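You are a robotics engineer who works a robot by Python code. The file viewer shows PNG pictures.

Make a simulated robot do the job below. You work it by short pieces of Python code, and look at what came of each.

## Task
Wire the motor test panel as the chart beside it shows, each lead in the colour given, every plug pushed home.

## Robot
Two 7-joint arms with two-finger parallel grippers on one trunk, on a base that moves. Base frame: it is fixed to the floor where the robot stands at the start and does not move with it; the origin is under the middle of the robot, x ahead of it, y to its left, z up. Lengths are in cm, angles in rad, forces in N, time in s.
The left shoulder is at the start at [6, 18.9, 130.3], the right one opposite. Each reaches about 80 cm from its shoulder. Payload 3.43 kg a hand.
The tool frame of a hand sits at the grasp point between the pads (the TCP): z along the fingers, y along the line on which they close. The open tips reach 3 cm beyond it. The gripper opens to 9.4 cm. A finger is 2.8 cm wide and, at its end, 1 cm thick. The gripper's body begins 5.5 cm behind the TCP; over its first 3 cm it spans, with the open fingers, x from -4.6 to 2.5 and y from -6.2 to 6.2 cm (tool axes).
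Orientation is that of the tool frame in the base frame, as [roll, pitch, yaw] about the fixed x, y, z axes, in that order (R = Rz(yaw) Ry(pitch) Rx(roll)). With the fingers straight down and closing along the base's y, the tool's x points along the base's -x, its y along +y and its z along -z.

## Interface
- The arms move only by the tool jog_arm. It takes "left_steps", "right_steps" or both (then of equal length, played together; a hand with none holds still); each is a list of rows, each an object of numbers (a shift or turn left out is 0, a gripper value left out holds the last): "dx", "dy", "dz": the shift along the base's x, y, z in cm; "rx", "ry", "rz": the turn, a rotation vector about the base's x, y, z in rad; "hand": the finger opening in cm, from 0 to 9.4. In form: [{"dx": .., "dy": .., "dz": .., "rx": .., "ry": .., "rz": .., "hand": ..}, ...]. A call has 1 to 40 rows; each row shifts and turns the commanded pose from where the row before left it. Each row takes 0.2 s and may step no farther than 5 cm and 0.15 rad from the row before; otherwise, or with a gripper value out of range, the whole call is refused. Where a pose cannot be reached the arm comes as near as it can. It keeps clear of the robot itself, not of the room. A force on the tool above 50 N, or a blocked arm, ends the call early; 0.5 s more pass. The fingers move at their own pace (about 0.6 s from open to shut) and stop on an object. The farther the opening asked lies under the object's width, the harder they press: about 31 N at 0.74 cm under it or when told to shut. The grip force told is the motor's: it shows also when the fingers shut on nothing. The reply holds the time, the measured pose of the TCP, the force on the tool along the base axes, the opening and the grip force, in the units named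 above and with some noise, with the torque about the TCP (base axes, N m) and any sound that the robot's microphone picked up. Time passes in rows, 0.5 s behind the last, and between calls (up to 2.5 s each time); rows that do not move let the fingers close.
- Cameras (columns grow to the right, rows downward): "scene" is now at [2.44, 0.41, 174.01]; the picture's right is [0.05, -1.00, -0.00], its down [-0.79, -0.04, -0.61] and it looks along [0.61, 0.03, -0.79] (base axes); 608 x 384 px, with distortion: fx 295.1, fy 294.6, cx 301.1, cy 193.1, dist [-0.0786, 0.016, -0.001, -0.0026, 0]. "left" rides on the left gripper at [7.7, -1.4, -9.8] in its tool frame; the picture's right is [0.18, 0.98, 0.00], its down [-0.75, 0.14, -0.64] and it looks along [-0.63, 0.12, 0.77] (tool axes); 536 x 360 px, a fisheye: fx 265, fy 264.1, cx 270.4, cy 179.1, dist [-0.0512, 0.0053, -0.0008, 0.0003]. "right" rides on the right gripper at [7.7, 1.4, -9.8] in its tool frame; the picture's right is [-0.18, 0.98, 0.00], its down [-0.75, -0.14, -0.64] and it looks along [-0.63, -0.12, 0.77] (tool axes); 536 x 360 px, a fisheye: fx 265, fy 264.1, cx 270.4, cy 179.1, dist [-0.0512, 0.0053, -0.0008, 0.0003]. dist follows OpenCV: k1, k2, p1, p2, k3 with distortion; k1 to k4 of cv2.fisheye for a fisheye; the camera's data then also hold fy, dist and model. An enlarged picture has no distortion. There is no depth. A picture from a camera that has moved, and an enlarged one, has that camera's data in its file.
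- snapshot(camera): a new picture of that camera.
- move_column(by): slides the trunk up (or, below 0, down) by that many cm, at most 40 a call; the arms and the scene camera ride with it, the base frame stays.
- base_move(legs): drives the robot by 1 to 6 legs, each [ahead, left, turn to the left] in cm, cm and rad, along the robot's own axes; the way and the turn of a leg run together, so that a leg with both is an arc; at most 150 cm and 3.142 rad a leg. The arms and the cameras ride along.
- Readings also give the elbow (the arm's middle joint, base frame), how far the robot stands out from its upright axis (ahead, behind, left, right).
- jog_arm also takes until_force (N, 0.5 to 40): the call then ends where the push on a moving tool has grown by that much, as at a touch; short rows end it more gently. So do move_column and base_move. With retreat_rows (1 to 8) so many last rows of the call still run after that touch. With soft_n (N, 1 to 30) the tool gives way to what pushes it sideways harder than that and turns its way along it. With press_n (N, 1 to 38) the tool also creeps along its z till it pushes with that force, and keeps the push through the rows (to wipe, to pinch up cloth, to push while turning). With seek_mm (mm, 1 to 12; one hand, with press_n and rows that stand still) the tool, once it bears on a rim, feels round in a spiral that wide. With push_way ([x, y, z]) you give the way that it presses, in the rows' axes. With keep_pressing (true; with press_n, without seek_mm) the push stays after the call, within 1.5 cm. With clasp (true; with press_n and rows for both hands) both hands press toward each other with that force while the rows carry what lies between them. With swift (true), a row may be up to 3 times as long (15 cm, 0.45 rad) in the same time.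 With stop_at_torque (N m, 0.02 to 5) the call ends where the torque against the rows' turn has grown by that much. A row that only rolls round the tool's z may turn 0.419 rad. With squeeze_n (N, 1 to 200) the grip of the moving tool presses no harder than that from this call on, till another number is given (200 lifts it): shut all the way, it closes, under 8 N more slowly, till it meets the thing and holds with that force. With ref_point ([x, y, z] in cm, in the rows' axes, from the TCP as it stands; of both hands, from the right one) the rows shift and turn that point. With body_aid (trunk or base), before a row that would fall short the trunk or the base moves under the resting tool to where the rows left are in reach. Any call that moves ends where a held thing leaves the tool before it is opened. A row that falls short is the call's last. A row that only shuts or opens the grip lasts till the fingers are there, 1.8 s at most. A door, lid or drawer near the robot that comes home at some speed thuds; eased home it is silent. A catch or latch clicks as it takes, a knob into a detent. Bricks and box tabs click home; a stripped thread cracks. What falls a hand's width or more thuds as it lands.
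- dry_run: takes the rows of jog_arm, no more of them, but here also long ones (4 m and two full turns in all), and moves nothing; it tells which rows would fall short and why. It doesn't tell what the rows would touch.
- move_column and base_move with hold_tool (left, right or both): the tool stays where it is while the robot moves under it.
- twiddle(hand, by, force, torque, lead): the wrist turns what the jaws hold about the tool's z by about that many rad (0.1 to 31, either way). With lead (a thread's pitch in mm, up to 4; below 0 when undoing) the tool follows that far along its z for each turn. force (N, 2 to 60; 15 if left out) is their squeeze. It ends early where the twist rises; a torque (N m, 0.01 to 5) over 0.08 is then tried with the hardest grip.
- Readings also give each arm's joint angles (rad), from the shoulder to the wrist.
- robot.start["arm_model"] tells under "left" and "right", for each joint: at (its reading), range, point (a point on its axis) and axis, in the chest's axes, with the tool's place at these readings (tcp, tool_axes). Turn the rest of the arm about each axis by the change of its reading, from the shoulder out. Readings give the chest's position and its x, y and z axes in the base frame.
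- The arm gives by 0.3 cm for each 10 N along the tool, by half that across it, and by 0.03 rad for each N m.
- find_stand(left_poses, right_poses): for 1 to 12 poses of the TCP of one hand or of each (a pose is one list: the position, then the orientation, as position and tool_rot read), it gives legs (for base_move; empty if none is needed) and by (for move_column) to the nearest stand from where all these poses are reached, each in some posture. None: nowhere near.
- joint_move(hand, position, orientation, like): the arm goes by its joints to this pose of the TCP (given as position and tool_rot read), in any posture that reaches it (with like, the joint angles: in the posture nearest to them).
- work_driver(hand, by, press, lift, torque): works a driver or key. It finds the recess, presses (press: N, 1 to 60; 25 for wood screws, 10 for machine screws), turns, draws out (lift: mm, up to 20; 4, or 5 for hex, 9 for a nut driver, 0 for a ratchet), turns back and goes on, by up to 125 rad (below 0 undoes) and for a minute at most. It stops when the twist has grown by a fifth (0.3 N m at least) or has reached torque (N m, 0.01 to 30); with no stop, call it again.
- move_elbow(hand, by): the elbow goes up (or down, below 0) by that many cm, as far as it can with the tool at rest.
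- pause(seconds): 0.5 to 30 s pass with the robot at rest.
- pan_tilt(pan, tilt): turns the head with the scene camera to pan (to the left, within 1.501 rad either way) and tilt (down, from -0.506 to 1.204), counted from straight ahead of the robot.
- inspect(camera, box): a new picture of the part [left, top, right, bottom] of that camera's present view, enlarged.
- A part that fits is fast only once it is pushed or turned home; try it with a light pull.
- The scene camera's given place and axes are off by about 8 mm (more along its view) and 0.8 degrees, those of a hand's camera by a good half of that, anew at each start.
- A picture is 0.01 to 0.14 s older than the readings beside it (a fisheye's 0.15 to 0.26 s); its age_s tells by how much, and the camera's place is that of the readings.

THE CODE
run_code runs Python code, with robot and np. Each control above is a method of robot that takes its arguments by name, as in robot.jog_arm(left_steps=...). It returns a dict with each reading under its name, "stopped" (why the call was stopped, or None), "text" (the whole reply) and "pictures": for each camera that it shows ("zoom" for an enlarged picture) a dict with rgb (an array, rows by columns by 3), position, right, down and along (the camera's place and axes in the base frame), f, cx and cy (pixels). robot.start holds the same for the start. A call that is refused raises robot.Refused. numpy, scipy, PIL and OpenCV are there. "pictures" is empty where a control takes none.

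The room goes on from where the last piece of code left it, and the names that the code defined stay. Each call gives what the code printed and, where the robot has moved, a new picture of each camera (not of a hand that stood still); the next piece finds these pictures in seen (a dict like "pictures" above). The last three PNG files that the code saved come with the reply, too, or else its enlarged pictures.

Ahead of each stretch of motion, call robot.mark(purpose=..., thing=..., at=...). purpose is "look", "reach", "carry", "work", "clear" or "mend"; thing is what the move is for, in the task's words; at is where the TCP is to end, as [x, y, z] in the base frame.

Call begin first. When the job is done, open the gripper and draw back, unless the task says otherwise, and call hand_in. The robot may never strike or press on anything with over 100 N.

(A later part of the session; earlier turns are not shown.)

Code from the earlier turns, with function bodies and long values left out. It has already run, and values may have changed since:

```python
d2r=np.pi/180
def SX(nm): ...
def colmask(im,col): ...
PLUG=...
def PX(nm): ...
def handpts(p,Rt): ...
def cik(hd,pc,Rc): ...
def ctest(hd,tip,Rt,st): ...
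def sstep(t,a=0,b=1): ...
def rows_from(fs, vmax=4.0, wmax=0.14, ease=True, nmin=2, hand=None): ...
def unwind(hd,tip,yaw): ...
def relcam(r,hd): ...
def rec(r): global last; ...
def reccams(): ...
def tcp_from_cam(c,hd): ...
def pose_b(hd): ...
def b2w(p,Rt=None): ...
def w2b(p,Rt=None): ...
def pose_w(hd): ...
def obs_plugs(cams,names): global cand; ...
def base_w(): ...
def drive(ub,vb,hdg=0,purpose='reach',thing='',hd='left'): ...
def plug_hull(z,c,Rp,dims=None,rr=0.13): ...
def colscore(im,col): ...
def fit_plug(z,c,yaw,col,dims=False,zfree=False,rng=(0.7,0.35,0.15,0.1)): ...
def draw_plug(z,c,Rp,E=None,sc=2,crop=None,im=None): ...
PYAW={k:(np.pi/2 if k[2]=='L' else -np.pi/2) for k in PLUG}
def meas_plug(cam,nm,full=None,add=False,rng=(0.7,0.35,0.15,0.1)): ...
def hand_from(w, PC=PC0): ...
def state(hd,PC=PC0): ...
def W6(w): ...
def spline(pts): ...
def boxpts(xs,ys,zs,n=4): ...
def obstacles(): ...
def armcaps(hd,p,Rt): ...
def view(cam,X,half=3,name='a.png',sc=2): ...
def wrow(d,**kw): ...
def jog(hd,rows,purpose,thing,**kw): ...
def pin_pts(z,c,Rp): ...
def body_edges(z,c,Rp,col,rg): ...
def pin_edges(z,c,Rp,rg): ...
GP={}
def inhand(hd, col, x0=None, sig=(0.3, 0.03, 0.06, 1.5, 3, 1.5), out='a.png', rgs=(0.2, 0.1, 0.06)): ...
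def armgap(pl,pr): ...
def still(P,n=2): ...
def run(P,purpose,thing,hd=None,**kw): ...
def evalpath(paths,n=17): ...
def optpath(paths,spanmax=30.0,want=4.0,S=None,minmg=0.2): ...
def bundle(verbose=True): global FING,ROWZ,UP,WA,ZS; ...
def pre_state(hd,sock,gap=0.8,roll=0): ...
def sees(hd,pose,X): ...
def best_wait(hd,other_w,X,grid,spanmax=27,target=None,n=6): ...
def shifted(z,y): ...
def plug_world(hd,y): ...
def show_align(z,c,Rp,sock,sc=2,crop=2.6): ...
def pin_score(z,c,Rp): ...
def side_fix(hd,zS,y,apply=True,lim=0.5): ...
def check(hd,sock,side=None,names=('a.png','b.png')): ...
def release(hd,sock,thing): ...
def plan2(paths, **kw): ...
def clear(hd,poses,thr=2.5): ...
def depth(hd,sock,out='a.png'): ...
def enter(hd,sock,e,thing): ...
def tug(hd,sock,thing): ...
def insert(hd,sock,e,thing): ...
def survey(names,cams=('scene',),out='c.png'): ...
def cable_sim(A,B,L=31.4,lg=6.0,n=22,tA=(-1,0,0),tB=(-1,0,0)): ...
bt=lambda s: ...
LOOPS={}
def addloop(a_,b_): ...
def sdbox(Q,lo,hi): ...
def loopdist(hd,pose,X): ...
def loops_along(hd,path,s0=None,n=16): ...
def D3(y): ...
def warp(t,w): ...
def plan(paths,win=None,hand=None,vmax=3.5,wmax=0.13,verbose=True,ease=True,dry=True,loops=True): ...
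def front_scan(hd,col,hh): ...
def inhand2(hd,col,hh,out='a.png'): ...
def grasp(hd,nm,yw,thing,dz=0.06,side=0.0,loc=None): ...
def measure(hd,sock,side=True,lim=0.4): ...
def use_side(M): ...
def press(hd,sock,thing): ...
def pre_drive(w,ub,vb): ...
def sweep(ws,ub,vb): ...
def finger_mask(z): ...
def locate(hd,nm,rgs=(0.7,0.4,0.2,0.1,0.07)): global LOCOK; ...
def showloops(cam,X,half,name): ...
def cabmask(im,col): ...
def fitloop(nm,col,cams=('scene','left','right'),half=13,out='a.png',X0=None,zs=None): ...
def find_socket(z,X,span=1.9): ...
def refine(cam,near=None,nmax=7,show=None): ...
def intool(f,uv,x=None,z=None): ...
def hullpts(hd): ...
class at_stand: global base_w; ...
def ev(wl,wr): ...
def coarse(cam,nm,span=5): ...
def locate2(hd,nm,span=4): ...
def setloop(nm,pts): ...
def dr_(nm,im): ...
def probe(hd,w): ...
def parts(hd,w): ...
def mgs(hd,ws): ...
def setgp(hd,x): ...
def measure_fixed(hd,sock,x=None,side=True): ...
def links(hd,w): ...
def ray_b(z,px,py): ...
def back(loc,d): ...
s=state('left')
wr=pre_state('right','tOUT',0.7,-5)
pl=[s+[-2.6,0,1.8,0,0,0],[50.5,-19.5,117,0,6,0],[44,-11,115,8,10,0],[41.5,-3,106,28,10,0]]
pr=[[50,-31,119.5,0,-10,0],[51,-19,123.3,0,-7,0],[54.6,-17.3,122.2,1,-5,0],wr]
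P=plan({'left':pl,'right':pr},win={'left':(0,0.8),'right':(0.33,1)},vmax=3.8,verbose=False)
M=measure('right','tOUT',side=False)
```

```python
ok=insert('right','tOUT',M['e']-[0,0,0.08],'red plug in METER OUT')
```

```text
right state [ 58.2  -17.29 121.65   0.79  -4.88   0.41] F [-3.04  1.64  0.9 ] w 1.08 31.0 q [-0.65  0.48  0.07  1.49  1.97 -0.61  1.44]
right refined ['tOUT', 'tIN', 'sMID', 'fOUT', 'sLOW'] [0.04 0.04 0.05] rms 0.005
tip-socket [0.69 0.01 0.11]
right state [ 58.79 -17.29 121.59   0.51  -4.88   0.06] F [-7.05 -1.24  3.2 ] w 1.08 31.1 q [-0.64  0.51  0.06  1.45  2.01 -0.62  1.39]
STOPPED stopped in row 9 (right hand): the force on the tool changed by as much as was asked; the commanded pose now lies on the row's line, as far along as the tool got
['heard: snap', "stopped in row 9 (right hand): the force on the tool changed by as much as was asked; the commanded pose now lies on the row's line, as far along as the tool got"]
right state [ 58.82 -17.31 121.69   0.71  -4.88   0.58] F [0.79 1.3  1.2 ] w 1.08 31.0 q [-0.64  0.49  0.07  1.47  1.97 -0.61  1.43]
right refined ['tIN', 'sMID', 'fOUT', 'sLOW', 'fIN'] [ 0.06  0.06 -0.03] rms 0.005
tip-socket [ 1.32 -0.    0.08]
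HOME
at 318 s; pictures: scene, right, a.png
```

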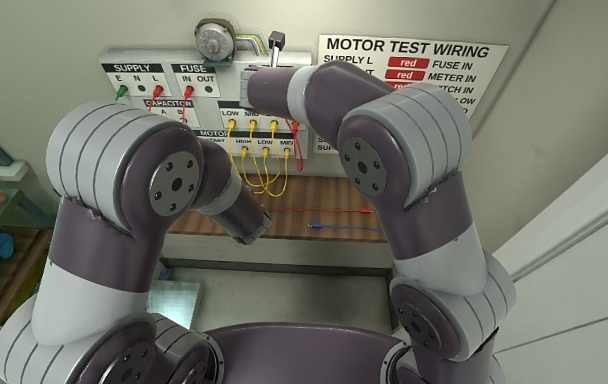

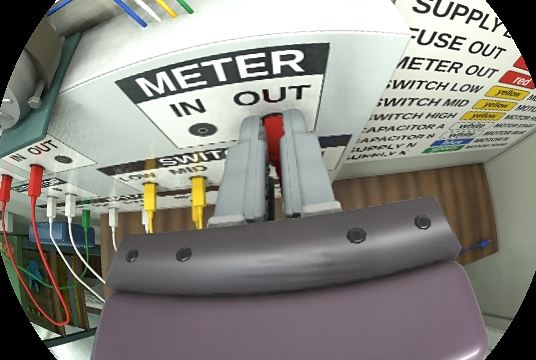

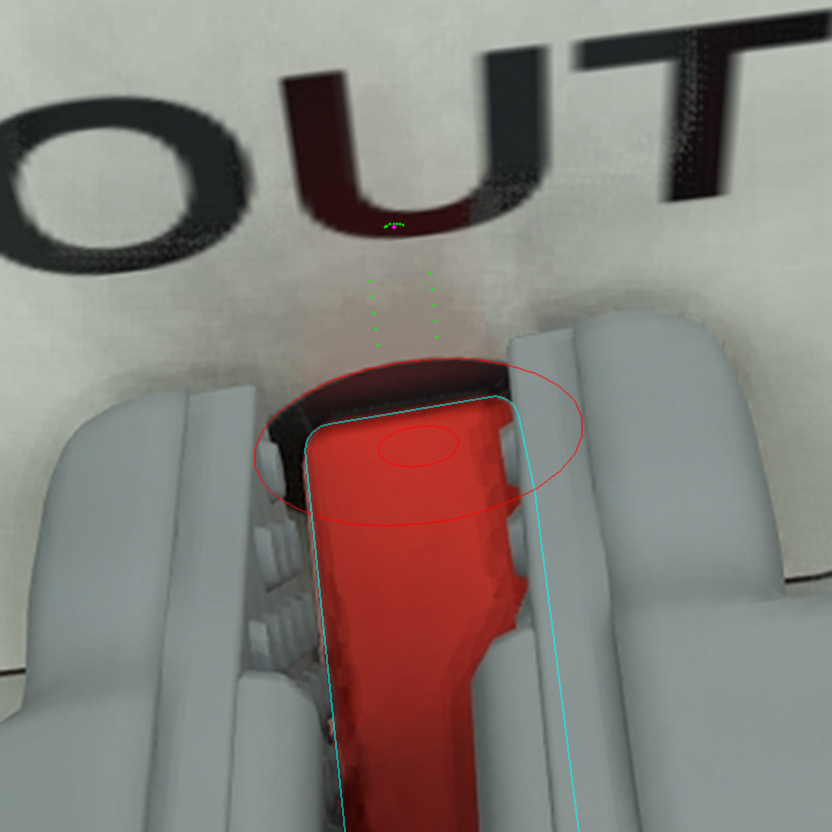

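```python
r=jog('right',[wrow([-0.09,0,0]),dict(dx=0),dict(dx=0)],'work','red plug in METER OUT',until_force=3.5)
e=depth('right','tOUT')
addloop('tOUT','sIN'); print(LOOPS['tOUT-sIN'][::7].round(1).tolist())
showloops('scene',np.array([51,-16,108.]),13,'a.png')
survey(['r3L','r3R'],cams=('scene','left'))
for yw in (80,85,90,95): probe('left',[*PX('r3L'),yw]); parts('left',[*PX('r3L'),yw])
```

```text
right state [ 58.82 -17.31 121.69   0.71  -4.88   0.58] F [2.03 0.55 0.44] w 1.08 31.5 q [-0.64  0.49  0.07  1.47  1.97 -0.61  1.43]
right refined ['tIN', 'sMID', 'fOUT', 'sLOW', 'fIN'] [ 0.06  0.06 -0.03] rms 0.005
tip-socket [ 1.32 -0.    0.08]
[[56.7, -17.2, 121.7], [53.7, -16.9, 121.0], [50.9, -16.3, 119.5], [48.5, -15.6, 117.6], [46.5, -15.3, 115.1], [45.5, -15.7, 112.2], [46.2, -17.2, 109.6], [48.6, -18.9, 108.7], [51.4, -20.0, 109.7], [54.1, -20.3, 111.3]]
scene r3L [49.09 -5.71] [-0.29  0.15] 48.3 0.057 BAD
scene r3R [ 51.23 -42.12] [0.05 0.16] -89.8 0.005 
left r3L [48.98 -5.63] [-0.4   0.23] 88.0 0.061 BAD
left r3R [ 51.17 -42.26] [-0.06 -0.14] -89.1 0.021 BAD
left [49.4 -5.9 86.5 80. ] mg 0.54 {} {'sMIDb': np.float64(-0.1), 'sMIDc': np.float64(-0.2)}
[49.4 -5.9 86.5 80. ] tcp [49.  -8.1 88.9] cam [ 46.9 -11.4 100.8] box [ 44.8 -13.7  99.9] [ 48.6  -9.6 104.4] wrist [ 46.1 -24.6 100.8] elbow [ 28.4 -16.6 119.9]
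left [49.4 -5.9 86.5 85. ] mg 0.55 {} {'sMIDb': np.float64(-0.1), 'sMIDc': np.float64(-0.5)}
[49.4 -5.9 86.5 85. ] tcp [49.2 -8.1 88.9] cam [ 47.4 -11.5 100.8] box [ 45.3 -13.9  99.9] [ 49.2  -9.9 104.4] wrist [ 47.8 -24.8 100.8] elbow [ 29.3 -16.7 119.2]
left [49.4 -5.9 86.5 90. ] mg 0.55 {} {'sMIDb': np.float64(-0.2), 'sMIDc': np.float64(-0.7)}
[49.4 -5.9 86.5 90. ] tcp [49.4 -8.1 88.9] cam [ 47.9 -11.7 100.8] box [ 45.8 -14.2  99.9] [ 49.8  -9.9 104.4] wrist [ 49.4 -24.9 100.8] elbow [ 30.2 -16.7 118.3]
left [49.4 -5.9 86.5 95. ] mg 0.54 {} {'sMIDb': np.float64(-0.1), 'sMIDc': np.float64(-0.9), 'sMIDw': np.float64(0.8)}
[49.4 -5.9 86.5 95. ] tcp [49.6 -8.1 88.9] cam [ 48.5 -11.8 100.8] box [ 46.3 -14.4  99.9] [ 50.4  -9.9 104.4] wrist [ 51.1 -24.8 100.8] elbow [ 31.1 -16.6 117.5]
at 319 s; pictures: scene, a.png, c.png
```

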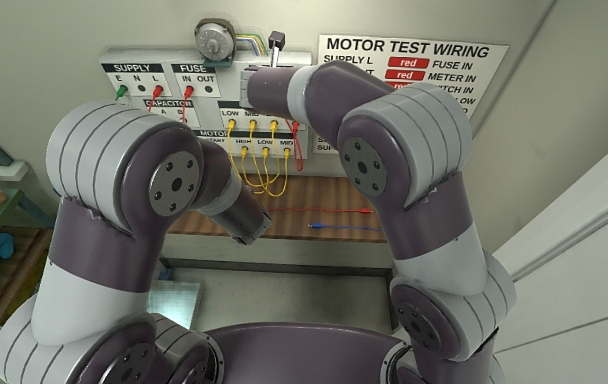

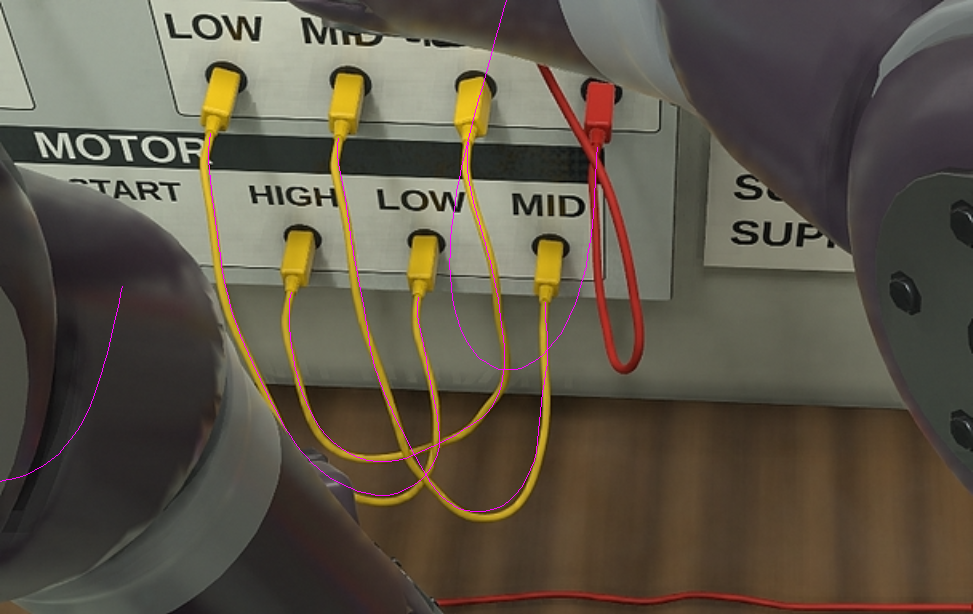

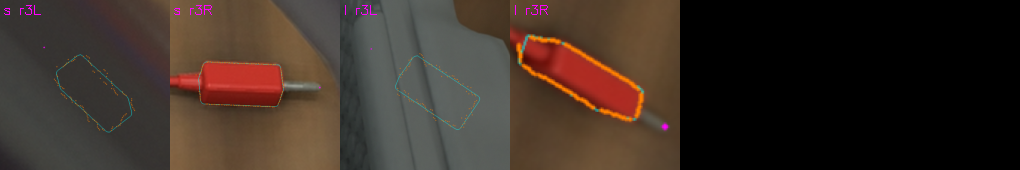

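```python
setloop('tOUT-sIN',np.array([[56.7,-17.25,121.74],[53.7,-17.6,121],[50.9,-18.7,119.5],[48.5,-20.2,117.5],[46.5,-21.3,115],[45.4,-21.6,112.2],[46.2,-21.2,109.6],[48.6,-20.6,108.9],[51.4,-20.3,109.9],[54.1,-20.3,111.3],[56.7,-20.26,112.09]]))
PLUG['r3L']=(49.15,-6.15); PYAW['r3L']=102*d2r
JUST={'right':'tOUT'}
s=state('right'); c=PX('r3L')
pr=[s+[-2.6,0,1.8,0,0,0],[51,-18,126.5,0,-7,0],[47,-30,124,0,-10,0],[46.5,-42,116,-8,-10,0],[47.5,-44,108,-18,-8,0]]
pl=[[41,-3.5,97,52,4,0],[43.5,-5,90,76,0,0],[47.3,-6.4,88.4,84,0,0],[c[0]-0.1,c[1]-0.7,c[2]+1.7,85]]
P=plan({'left':pl,'right':pr},win={'right':(0,0.85),'left':(0.3,1)},hand={'left':(0.6,2.4)},vmax=4)
```

```text
clear {'left': {}, 'right': {'fing/panel': 0.5}} gap 5.4 (t 0.33) margins 0.33 0.27 span 40.6 rows 14 every row is in reach
  loop left sLOW-mLOW . . . . . . . . . . . . b0.2 . . .
  loop left sMID-mMID . . . . . . . . . . . b-0.1 b-1.2 b-1.6 b-1.2 b-1.0
  loop right tOUT-sIN f0.4 . . . . . . . . . . . . . . .
at 319 s; pictures: scene
```

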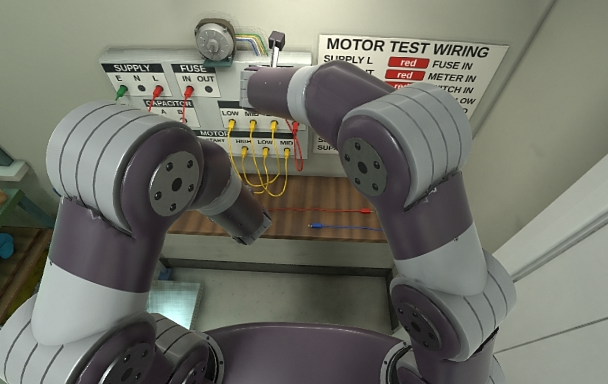

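```python
release('right','tOUT','red plug in METER OUT')
P=plan({'left':pl,'right':pr},win={'right':(0,0.85),'left':(0.3,1)},hand={'left':(0.6,2.4)},vmax=4,verbose=False)
r=run(still(P,2),'reach','third red lead, left plug',hd='left'); JUST={}
loc=locate('left','r3L')
view('right',np.array([51,-15,104.]),10,'a.png')
view('scene',np.array([51,-13,108.]),14,'c.png')
```

```text
right state [ 58.73 -17.53 121.56   0.74  -4.9    0.48] F [0.38 0.45 0.11] w 2.19 0.0 q [-0.64  0.49  0.07  1.47  1.97 -0.61  1.43]
left state [49.13 -7.02 88.43 84.91  0.    0.2 ] F [ 0.28 -0.15  0.03] w 2.4 0.0 q [-0.44  1.11  0.41  1.03  2.19 -1.24  2.57]
right state [ 47.44 -44.2  107.91 -18.34  -8.05  -0.12] F [0.09 0.24 0.35] w 2.19 0.2 q [-0.26 -0.04  0.73  2.    1.   -0.66  2.51]
r3L [49.13 -6.   86.52] moved [-0.02  0.15] 102.3 0.002 72
at 323 s; pictures: scene, right, left, b.png, a.png, c.png
```

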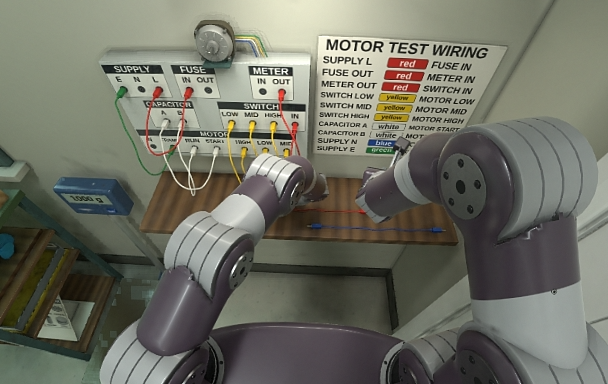

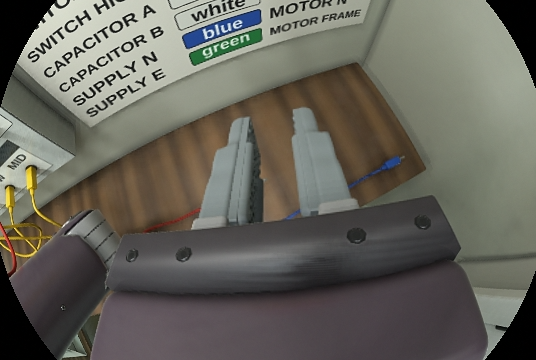

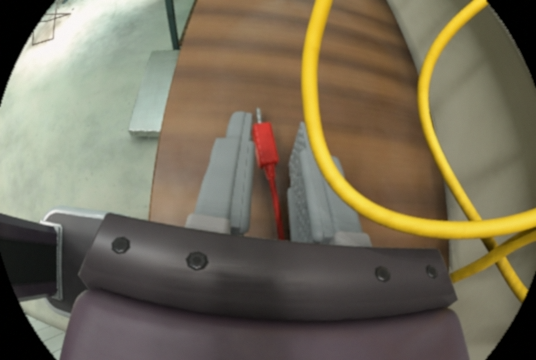

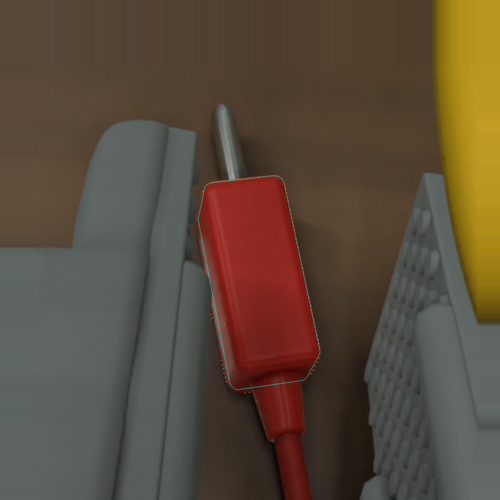

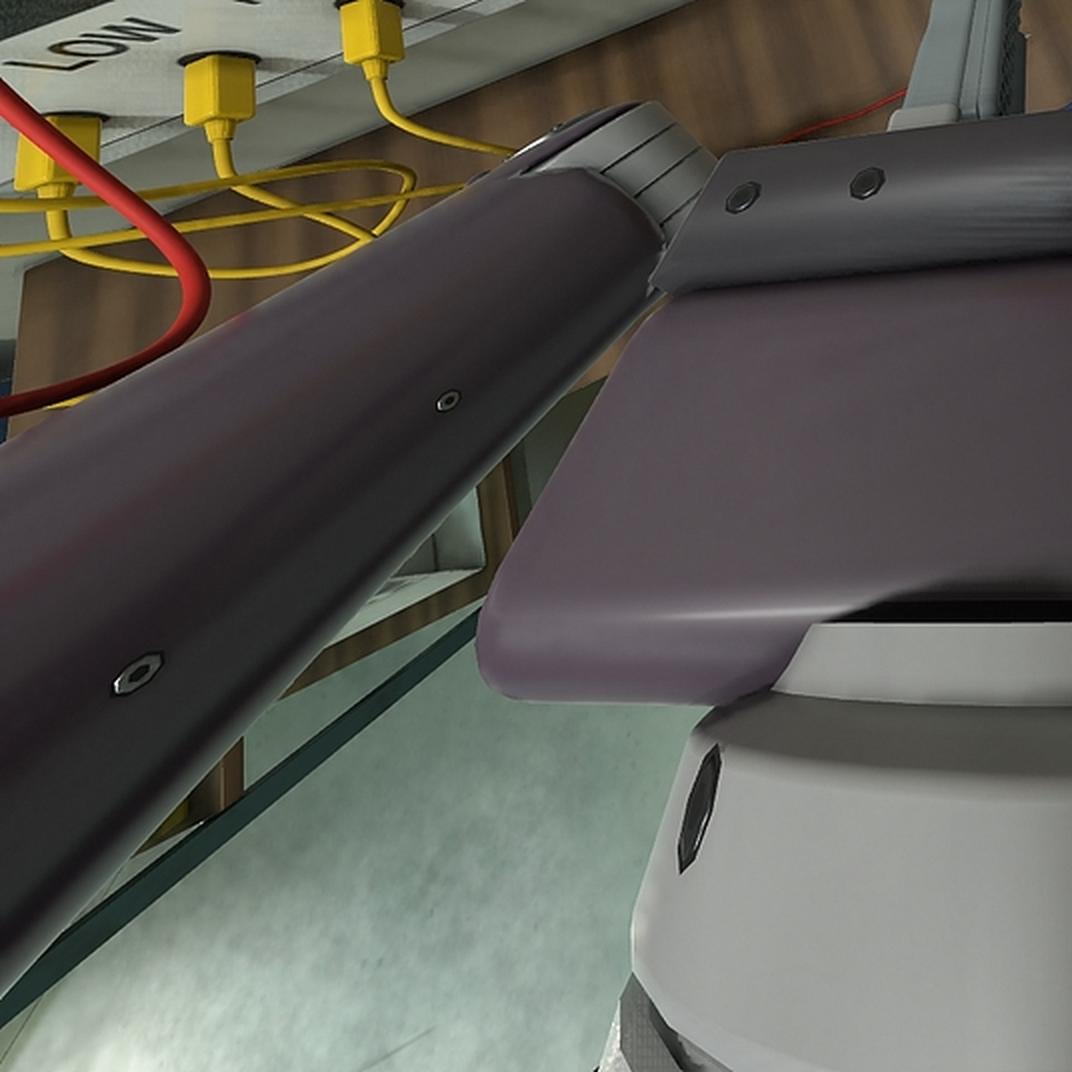

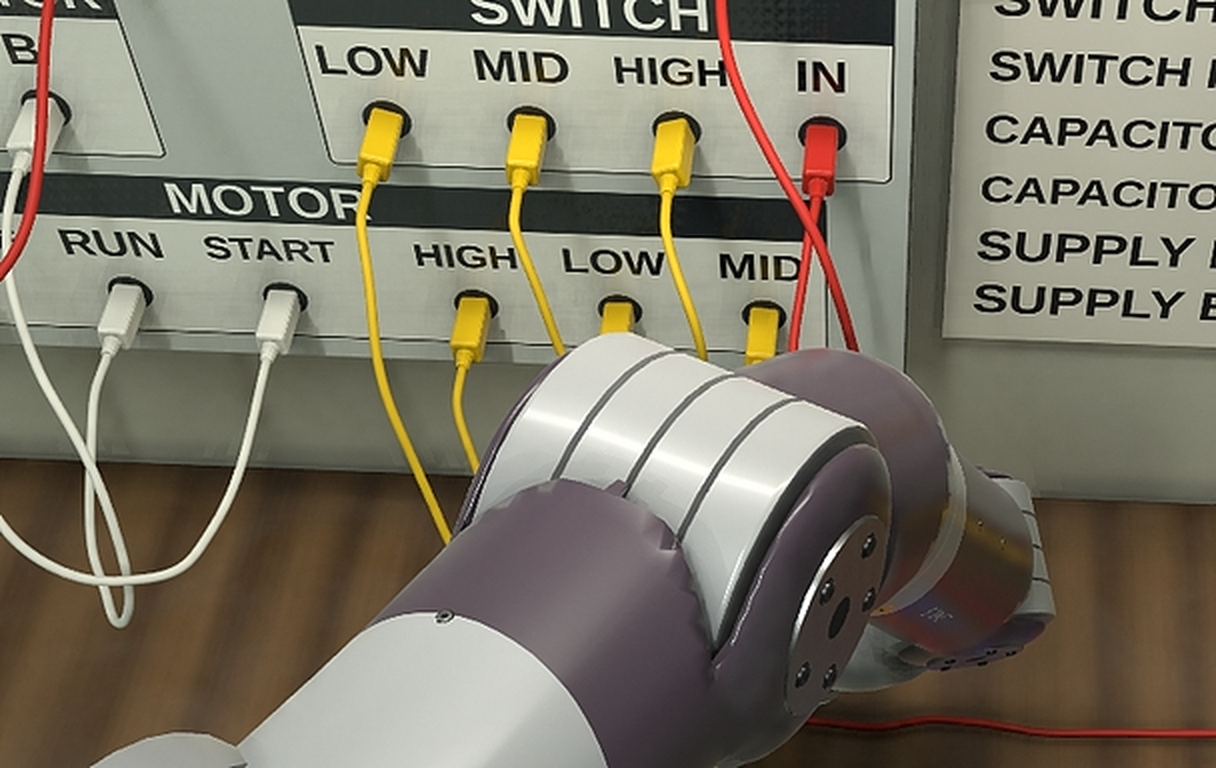

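```python
g=grasp('left','r3L',86,'third red lead, left plug',dz=0.08,loc=back(loc,0.1))
```

```text
clear {'left': {}} gap 8.5 (t 0.00) margins 0.54 0.40 span 41.2 rows 4 every row
  loop left sMID-mMID b-1.0 b-1.0 b-0.9 b-0.9 b-0.8 b-0.8 b-0.7 b-0.7 b-0.6 b-0.6 b-0.5 b-0.4 b-0.3 b-0.3 c-0.2 c-0.3
left state [49.17 -6.06 86.61 86.11  0.19 -0.22] F [-0.37  0.41 -0.08] w 2.4 0.0 q [-0.41  1.17  0.41  0.99  2.19 -1.23  2.57]
left state [49.16 -6.1  86.62 86.1   0.25 -0.21] F [ 0.1  -0.01  0.27] w 1.1 31.4 q [-0.41  1.17  0.41  0.99  2.19 -1.23  2.57]
left in hand [ 0.24 -0.03 -0.09  0.78  1.43 -0.57] tip off [ 0.24 -0.06 -0.02]
at 326 s; pictures: scene, left, a.png
```

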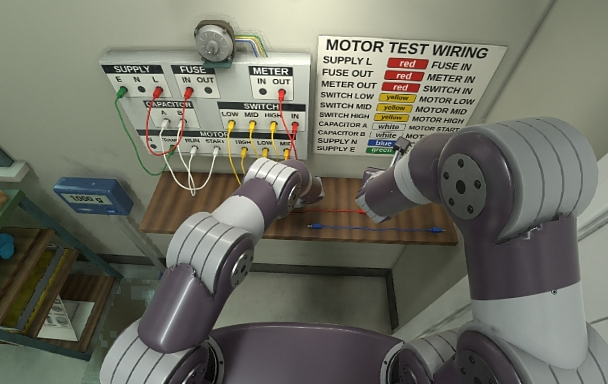

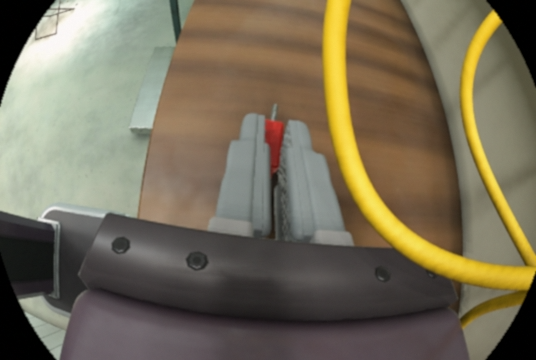

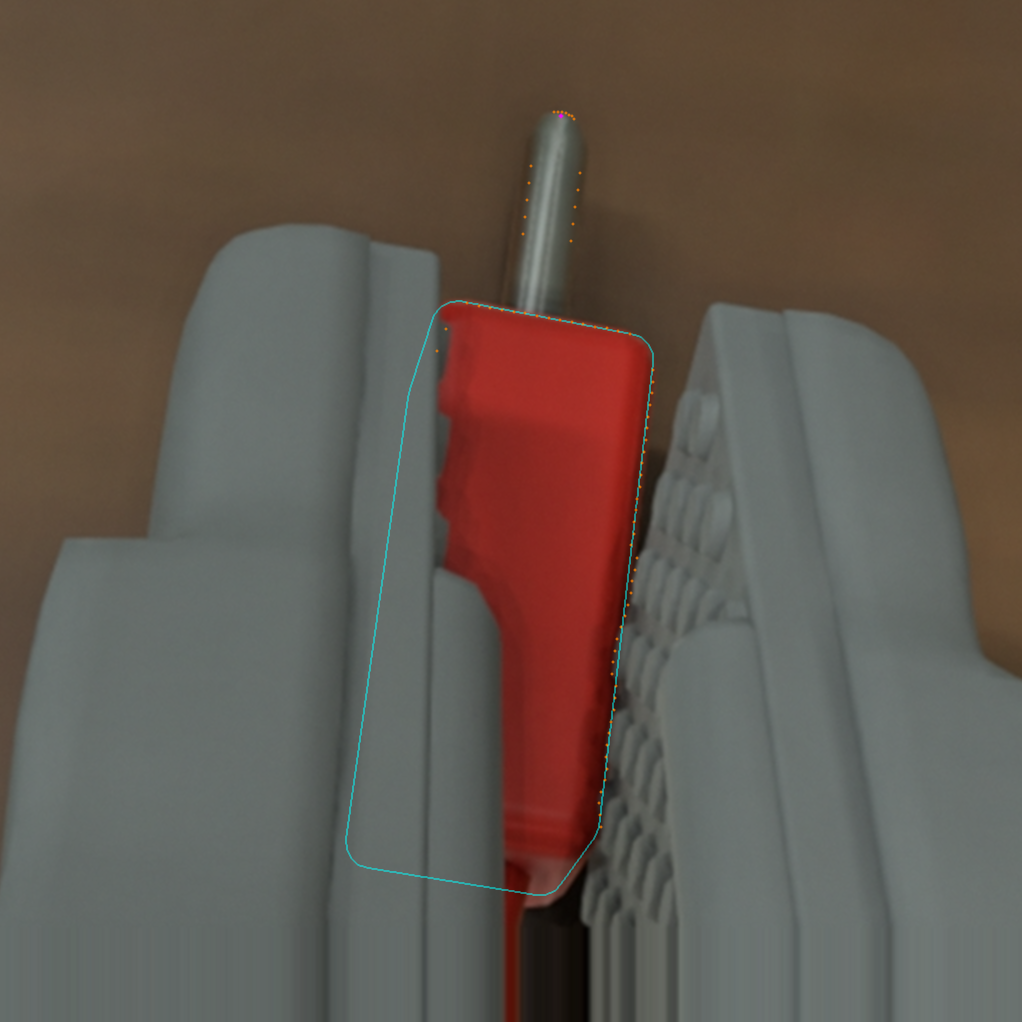

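```python
c=state('left')[:3]; cR=PX('r3R'); dr=D3(PYAW['r3R'])
pl=[[*(c+[-0.9,-0.6,1.8]),76],[47.2,-8.8,90.8,48,1],[47.2,-11.0,92,20,3]]
pr=[[49,-44,98,-42,-4,0],[*(cR-0.3*dr+[0,0,2.0]),-78]]
P=plan({'left':pl,'right':pr},win={'left':(0,.68),'right':(.28,1)},vmax=3.5,wmax=0.14)
```

```text
clear {'left': {}, 'right': {}} gap 2.6 (t 0.97) margins 0.22 0.40 span 41.2 rows 15 every row is in reach
  loop left sMID-mMID c-0.3 b-0.5 b-0.7 b-0.8 b-0.7 b-0.4 b0.3 . . . . . . . . .
at 326 s; pictures: scene
```

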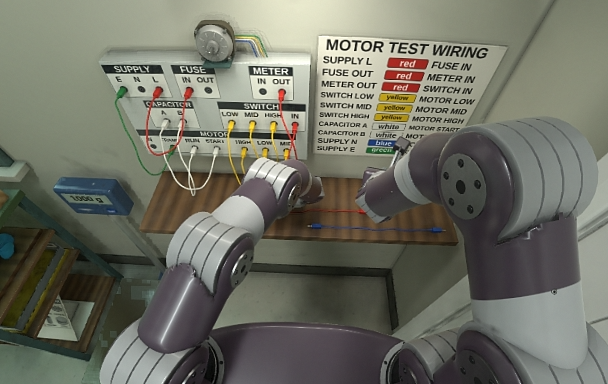

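```python
assert P['ok']
r=run(still(P,2),'reach','third red lead, right plug',hd='right')
loc=locate2('right','r3R')
view('scene',np.array([50,-20,100.]),20,'a.png')
```

```text
left state [ 47.22 -10.78  91.83  20.09   2.73   0.1 ] F [ 0.24 -0.13 -0.23] w 1.1 30.8 q [-0.45  0.4   0.98  1.67  0.88 -0.9   3.  ]
right state [ 51.05 -41.42  88.49 -78.    -0.48   0.33] F [ 0.19 -0.02 -0.39] w 2.19 0.1 q [-0.44  1.07  0.47  1.02  2.11 -1.2   2.52]
coarse r3R [ 51.18 -42.02] -76 3.16
r3R [ 51.11 -41.83  86.52] moved [-0.06  0.2 ] -76.8 0.013 102
at 329 s; pictures: scene, right, left, b.png, a.png
```

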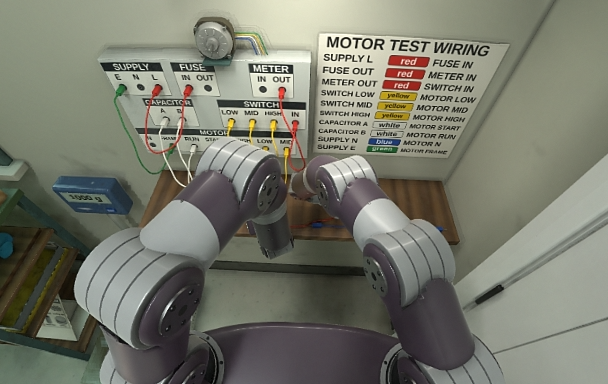

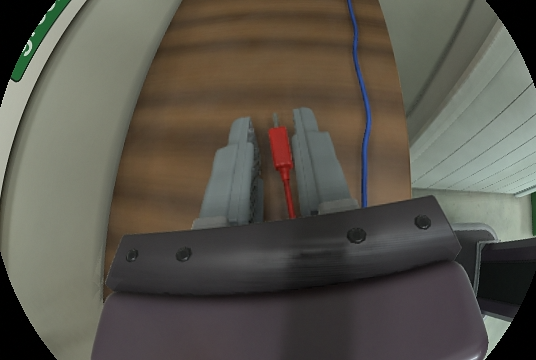

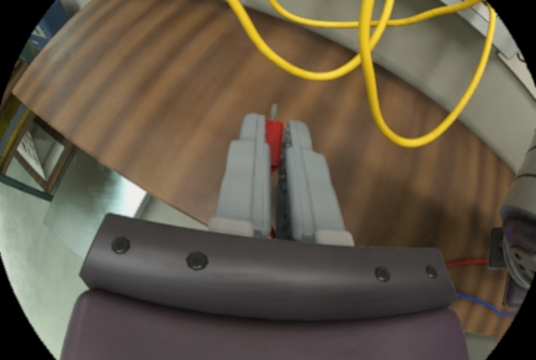

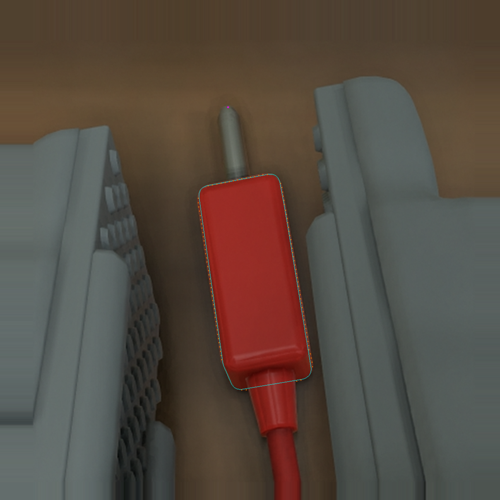

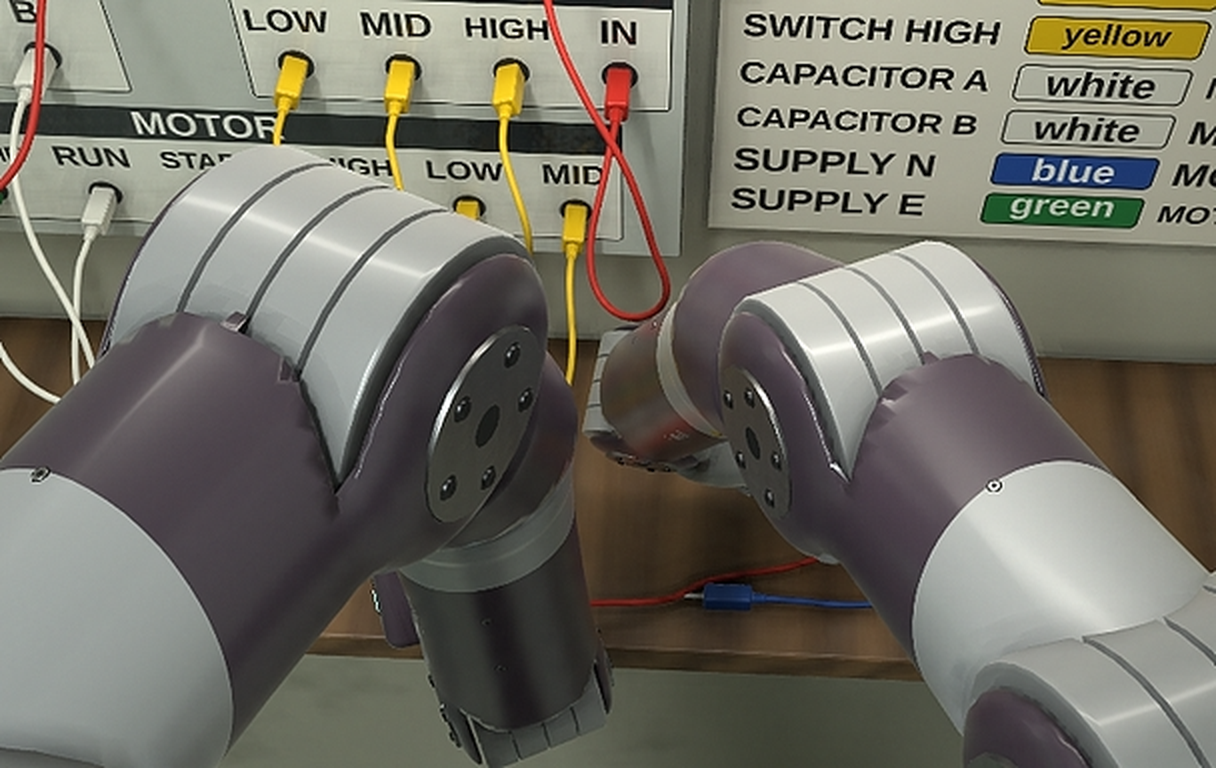

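```python
g=grasp('right','r3R',-78,'third red lead, right plug',dz=0.04,loc=back(loc,0.12))
view('scene',PX('b1L')+[0,1.5,0],3,'b.png',1)
wr=pre_state('right','tIN',0.7,-5)
o=best_wait('left',wr,SX('tIN')-[1,0,0],([46,49],[3,5,7],[123,125],[0,8],[15,22]),spanmax=25,n=5)
for x in o[:5]: probe('left',x[1])
```

```text
clear {'right': {}} gap 2.0 (t 1.00) margins 0.21 0.57 span 28.8 rows 3 every row
right state [ 51.01 -41.67  86.65 -77.94   0.2   -0.14] F [-0.2  -0.42 -0.26] w 2.19 0.1 q [-0.44  1.11  0.47  0.99  2.1  -1.18  2.54]
right state [ 51.14 -41.62  86.83 -77.96   0.18  -0.21] F [-0.38  0.19  0.26] w 1.09 30.8 q [-0.44  1.11  0.47  0.99  2.1  -1.18  2.54]
right in hand [ 0.27 -0.01 -0.22 -0.37  0.33 -1.2 ] tip off [ 0.27 -0.07 -0.2 ]
10.8 (49, 7, 123, 8, 15) 5.1 0.35 True [502. 102.]
10.4 (49, 7, 125, 8, 15) 5.3 0.31 True [492. 112.]
9.9 (49, 5, 123, 0, 22) 4.6 0.29 True [481.  57.]
9.7 (49, 7, 125, 0, 22) 5.8 0.21 True [489.  74.]
9.6 (46, 7, 123, 8, 15) 5.8 0.2 True [496.  78.]
left [ 49   7 123   8  15] mg 0.35 {} {}
left [ 49   7 125   8  15] mg 0.31 {} {}
left [ 49   5 123   0  22] mg 0.29 {} {}
left [ 49   7 125   0  22] mg 0.21 {} {}
left [ 46   7 123   8  15] mg 0.2 {} {}
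at 331 s; pictures: scene, right, a.png, b.png
```

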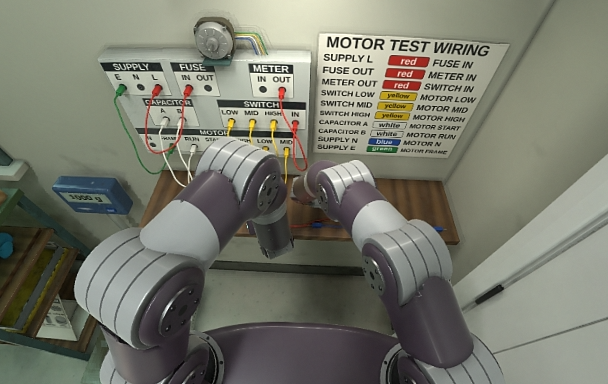

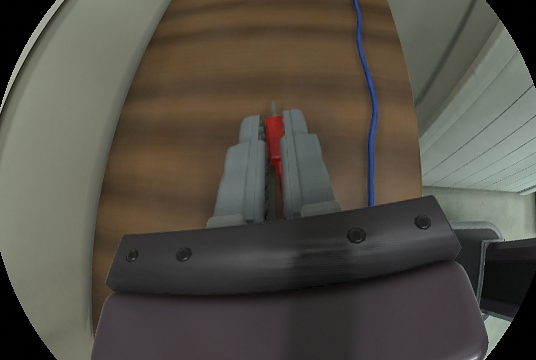

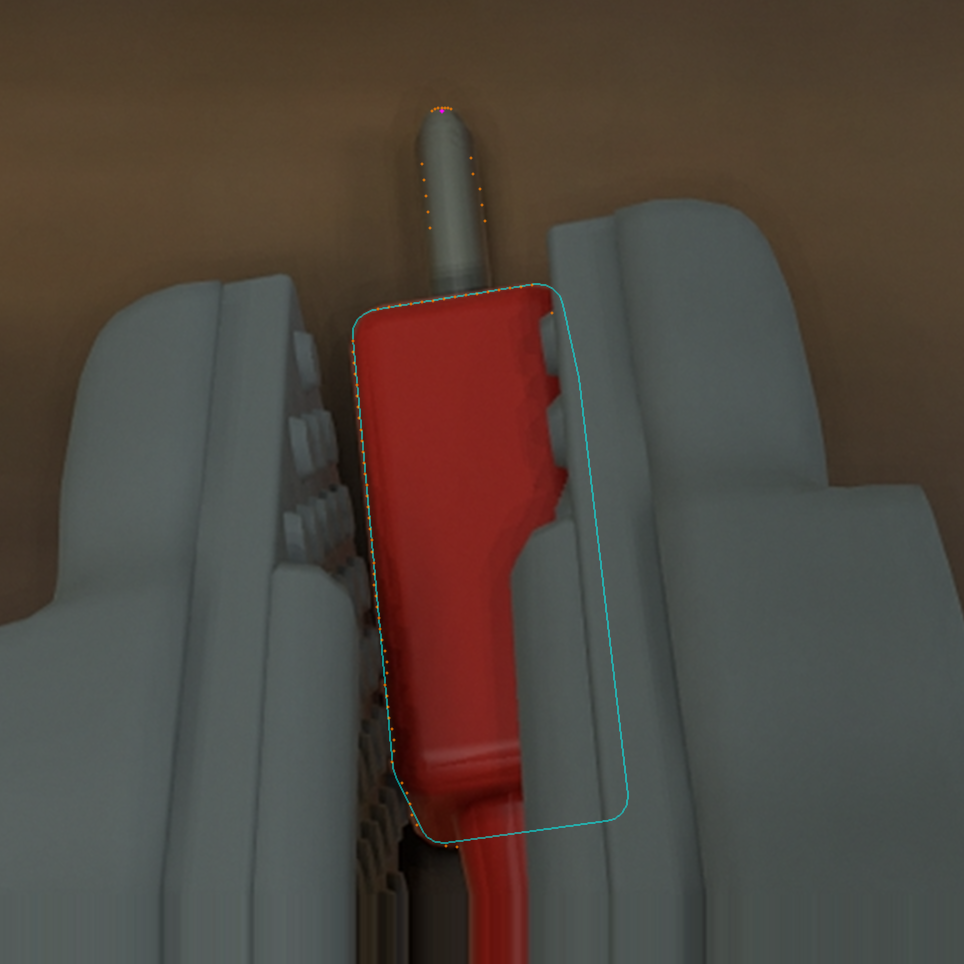

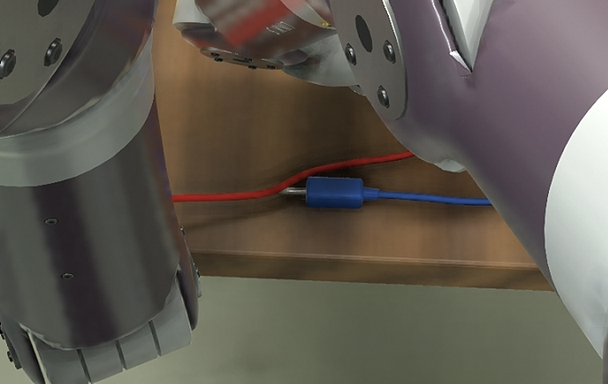

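```python
fitloop('tOUT-sIN','r',cams=('scene',),out='a.png',half=10)
c=state('right')[:3]
pr=[[*(c+[-0.2,0.2,3.2]),-72],[48,-39,96,-42,-3,0],[44,-34,106,-10,-9,0],[42.5,-25,119,-2,-12,0],[46,-16,124,0,-9,0],[52,-12.8,123,1,-6,0],wr]
pl=[[46.6,-10.6,92.2,14,4,0],[43.5,-10.5,94,10,6,0],[41.5,-8.5,102,7,12,0],[41.5,-3,115,6,16,0],[44,2,123.5,8,16,0],[49,7,123.5,8,15,0]]
P=plan({'left':pl,'right':pr},win={'left':(0,0.95)},vmax=4)
```

```text
tOUT-sIN [[56.7, -17.2, 121.7], [53.6, -17.8, 121.2], [51.0, -19.1, 120.0], [48.5, -20.4, 118.6], [46.0, -20.8, 116.7], [44.6, -21.1, 113.9], [45.5, -21.6, 111.0], [48.2, -21.0, 109.5], [51.2, -20.4, 110.1], [54.1, -20.2, 111.5]]
clear {'left': {}, 'right': {'fing/tOUT': 1.9}} gap 2.2 (t 0.00) margins 0.10 0.36 span 28.8 rows 20 every row is in reach
at 331 s; pictures: scene, a.png
```

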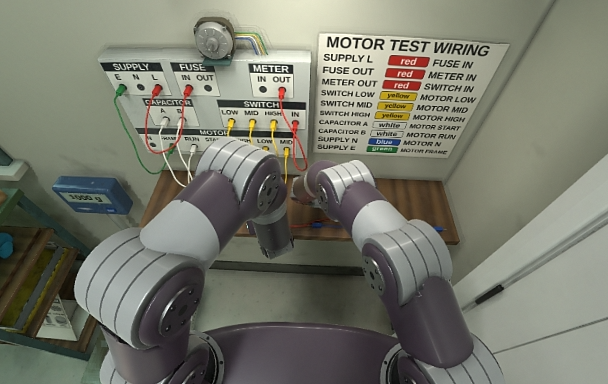

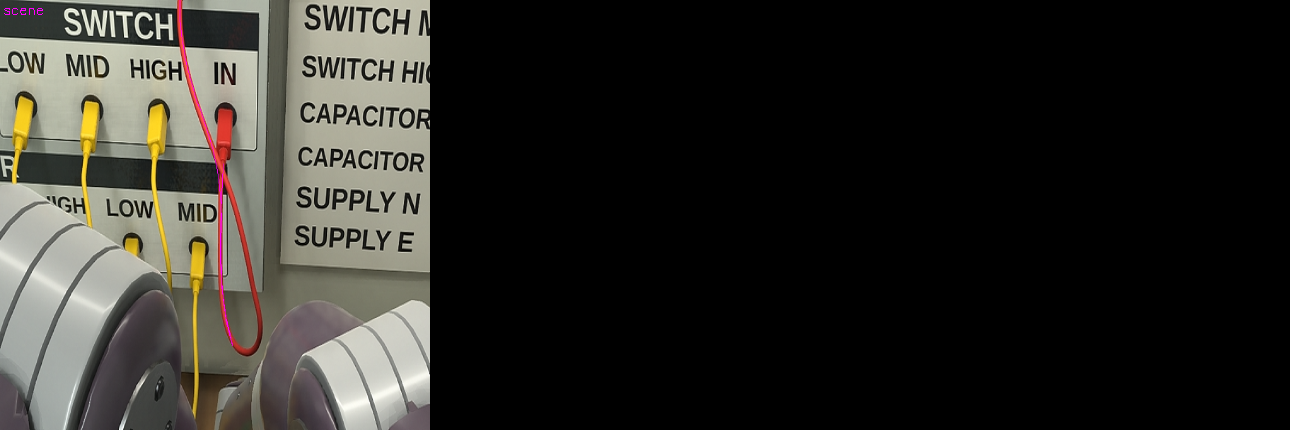

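```python
setloop('tOUT-sIN',np.array([[56.7,-17.25,121.74],[53.7,-17.7,121.1],[51,-19.1,119.7],[48.6,-21,117.9],[46.6,-22.6,115.6],[45.4,-23.1,112.8],[46,-21.9,110],[48.5,-20.7,109.2],[51.4,-20.3,110],[54.1,-20.25,111.4],[56.7,-20.26,112.09]]))
def pincheck(paths,win=None,thr=4):
    win=win or {}
    for hd in paths:
        s0=state(hd); sp=spline([s0]+[s0 if w is None else w for w in paths[hd]]); T=np.linspace(0,1,80)
        tips=np.array([(lambda ps:ps[0]+ps[1]@GP[hd]['tip'])(hand_from(sp(warp(t,win.get(hd,(0,1)))))) for t in T])
        o={}
        for nm,X in LOOPS.items():
            d=np.linalg.norm(tips[:,None]-X[None],axis=2); i,j=np.unravel_index(d.argmin(),d.shape)
            if d.min()<thr: o[nm]=(round(float(d.min()),1),tips[i].round(1).tolist())
        print('pin',hd,o)
pr=[[*(c+[-0.2,0.2,3.2]),-72],[48,-39,96,-42,-3,0],[43.5,-34,107,-10,-9,0],[42,-26,121,-2,-12,0],[46,-16,124.5,0,-9,0],[52,-12.8,123,1,-6,0],wr]
P=plan({'left':pl,'right':pr},win={'left':(0,0.95)},vmax=4); pincheck({'left':pl,'right':pr},{'left':(0,0.95)})
showloops('scene',np.array([51,-16,112.]),11,'a.png')
```

```text
clear {'left': {}, 'right': {'fing/tOUT': 1.9}} gap 2.2 (t 0.00) margins 0.10 0.33 span 28.8 rows 20 every row is in reach
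pin left {'sLOW-mLOW': (2.9, [46.2, -9.4, 96.4]), 'pL-fIN': (3.3, [48.3, 3.3, 122.3])}
pin right {'tOUT-sIN': (3.9, [52.6, -14.6, 123.2])}
at 331 s; pictures: scene, a.png
```

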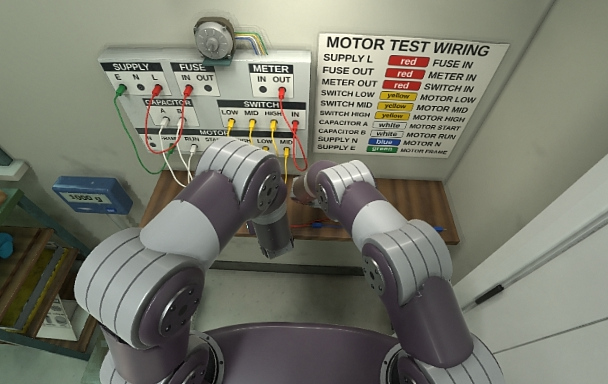

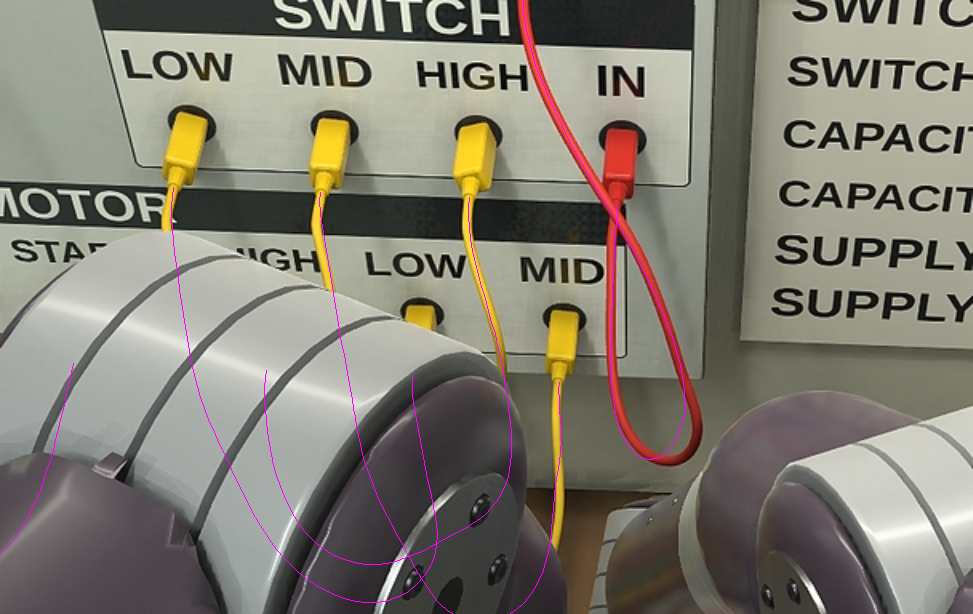

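```python
assert P['ok']
r=run(still(P,2),'carry','third red lead to METER IN',hd='right')
M=measure('right','tIN')
```

```text
left state [ 49.     6.87 123.47   7.84  14.98  -0.26] F [-0.12  0.14 -0.3 ] w 1.1 31.1 q [ 0.22 -0.01  0.02  2.18  1.22 -0.08  1.66]
right state [ 56.55 -12.61 121.81   0.78  -4.63  -0.37] F [ 0.28 -0.09 -0.22] w 1.09 30.4 q [-0.75  0.5   0.15  1.32  2.07 -0.73  1.38]
right refined ['tIN', 'tOUT', 'fOUT', 'sIN', 'sLOW'] [0.1  0.24 0.09] rms 0.005
right in hand [ 0.28 -0.   -0.22 -0.72  0.15 -0.49] tip off [ 0.28 -0.03 -0.21]
left refined ['tIN', 'tOUT', 'fOUT', 'sHIGH', 'sMID', 'sIN'] [0.02 0.3  0.1 ] rms 0.009
side view: shift along ray -0.34 ->  [-0.18  0.    0.29] score 0.56 0.5
tip-socket [-0.67  0.36 -0.07]
at 337 s; pictures: scene, right, left, a.png
```

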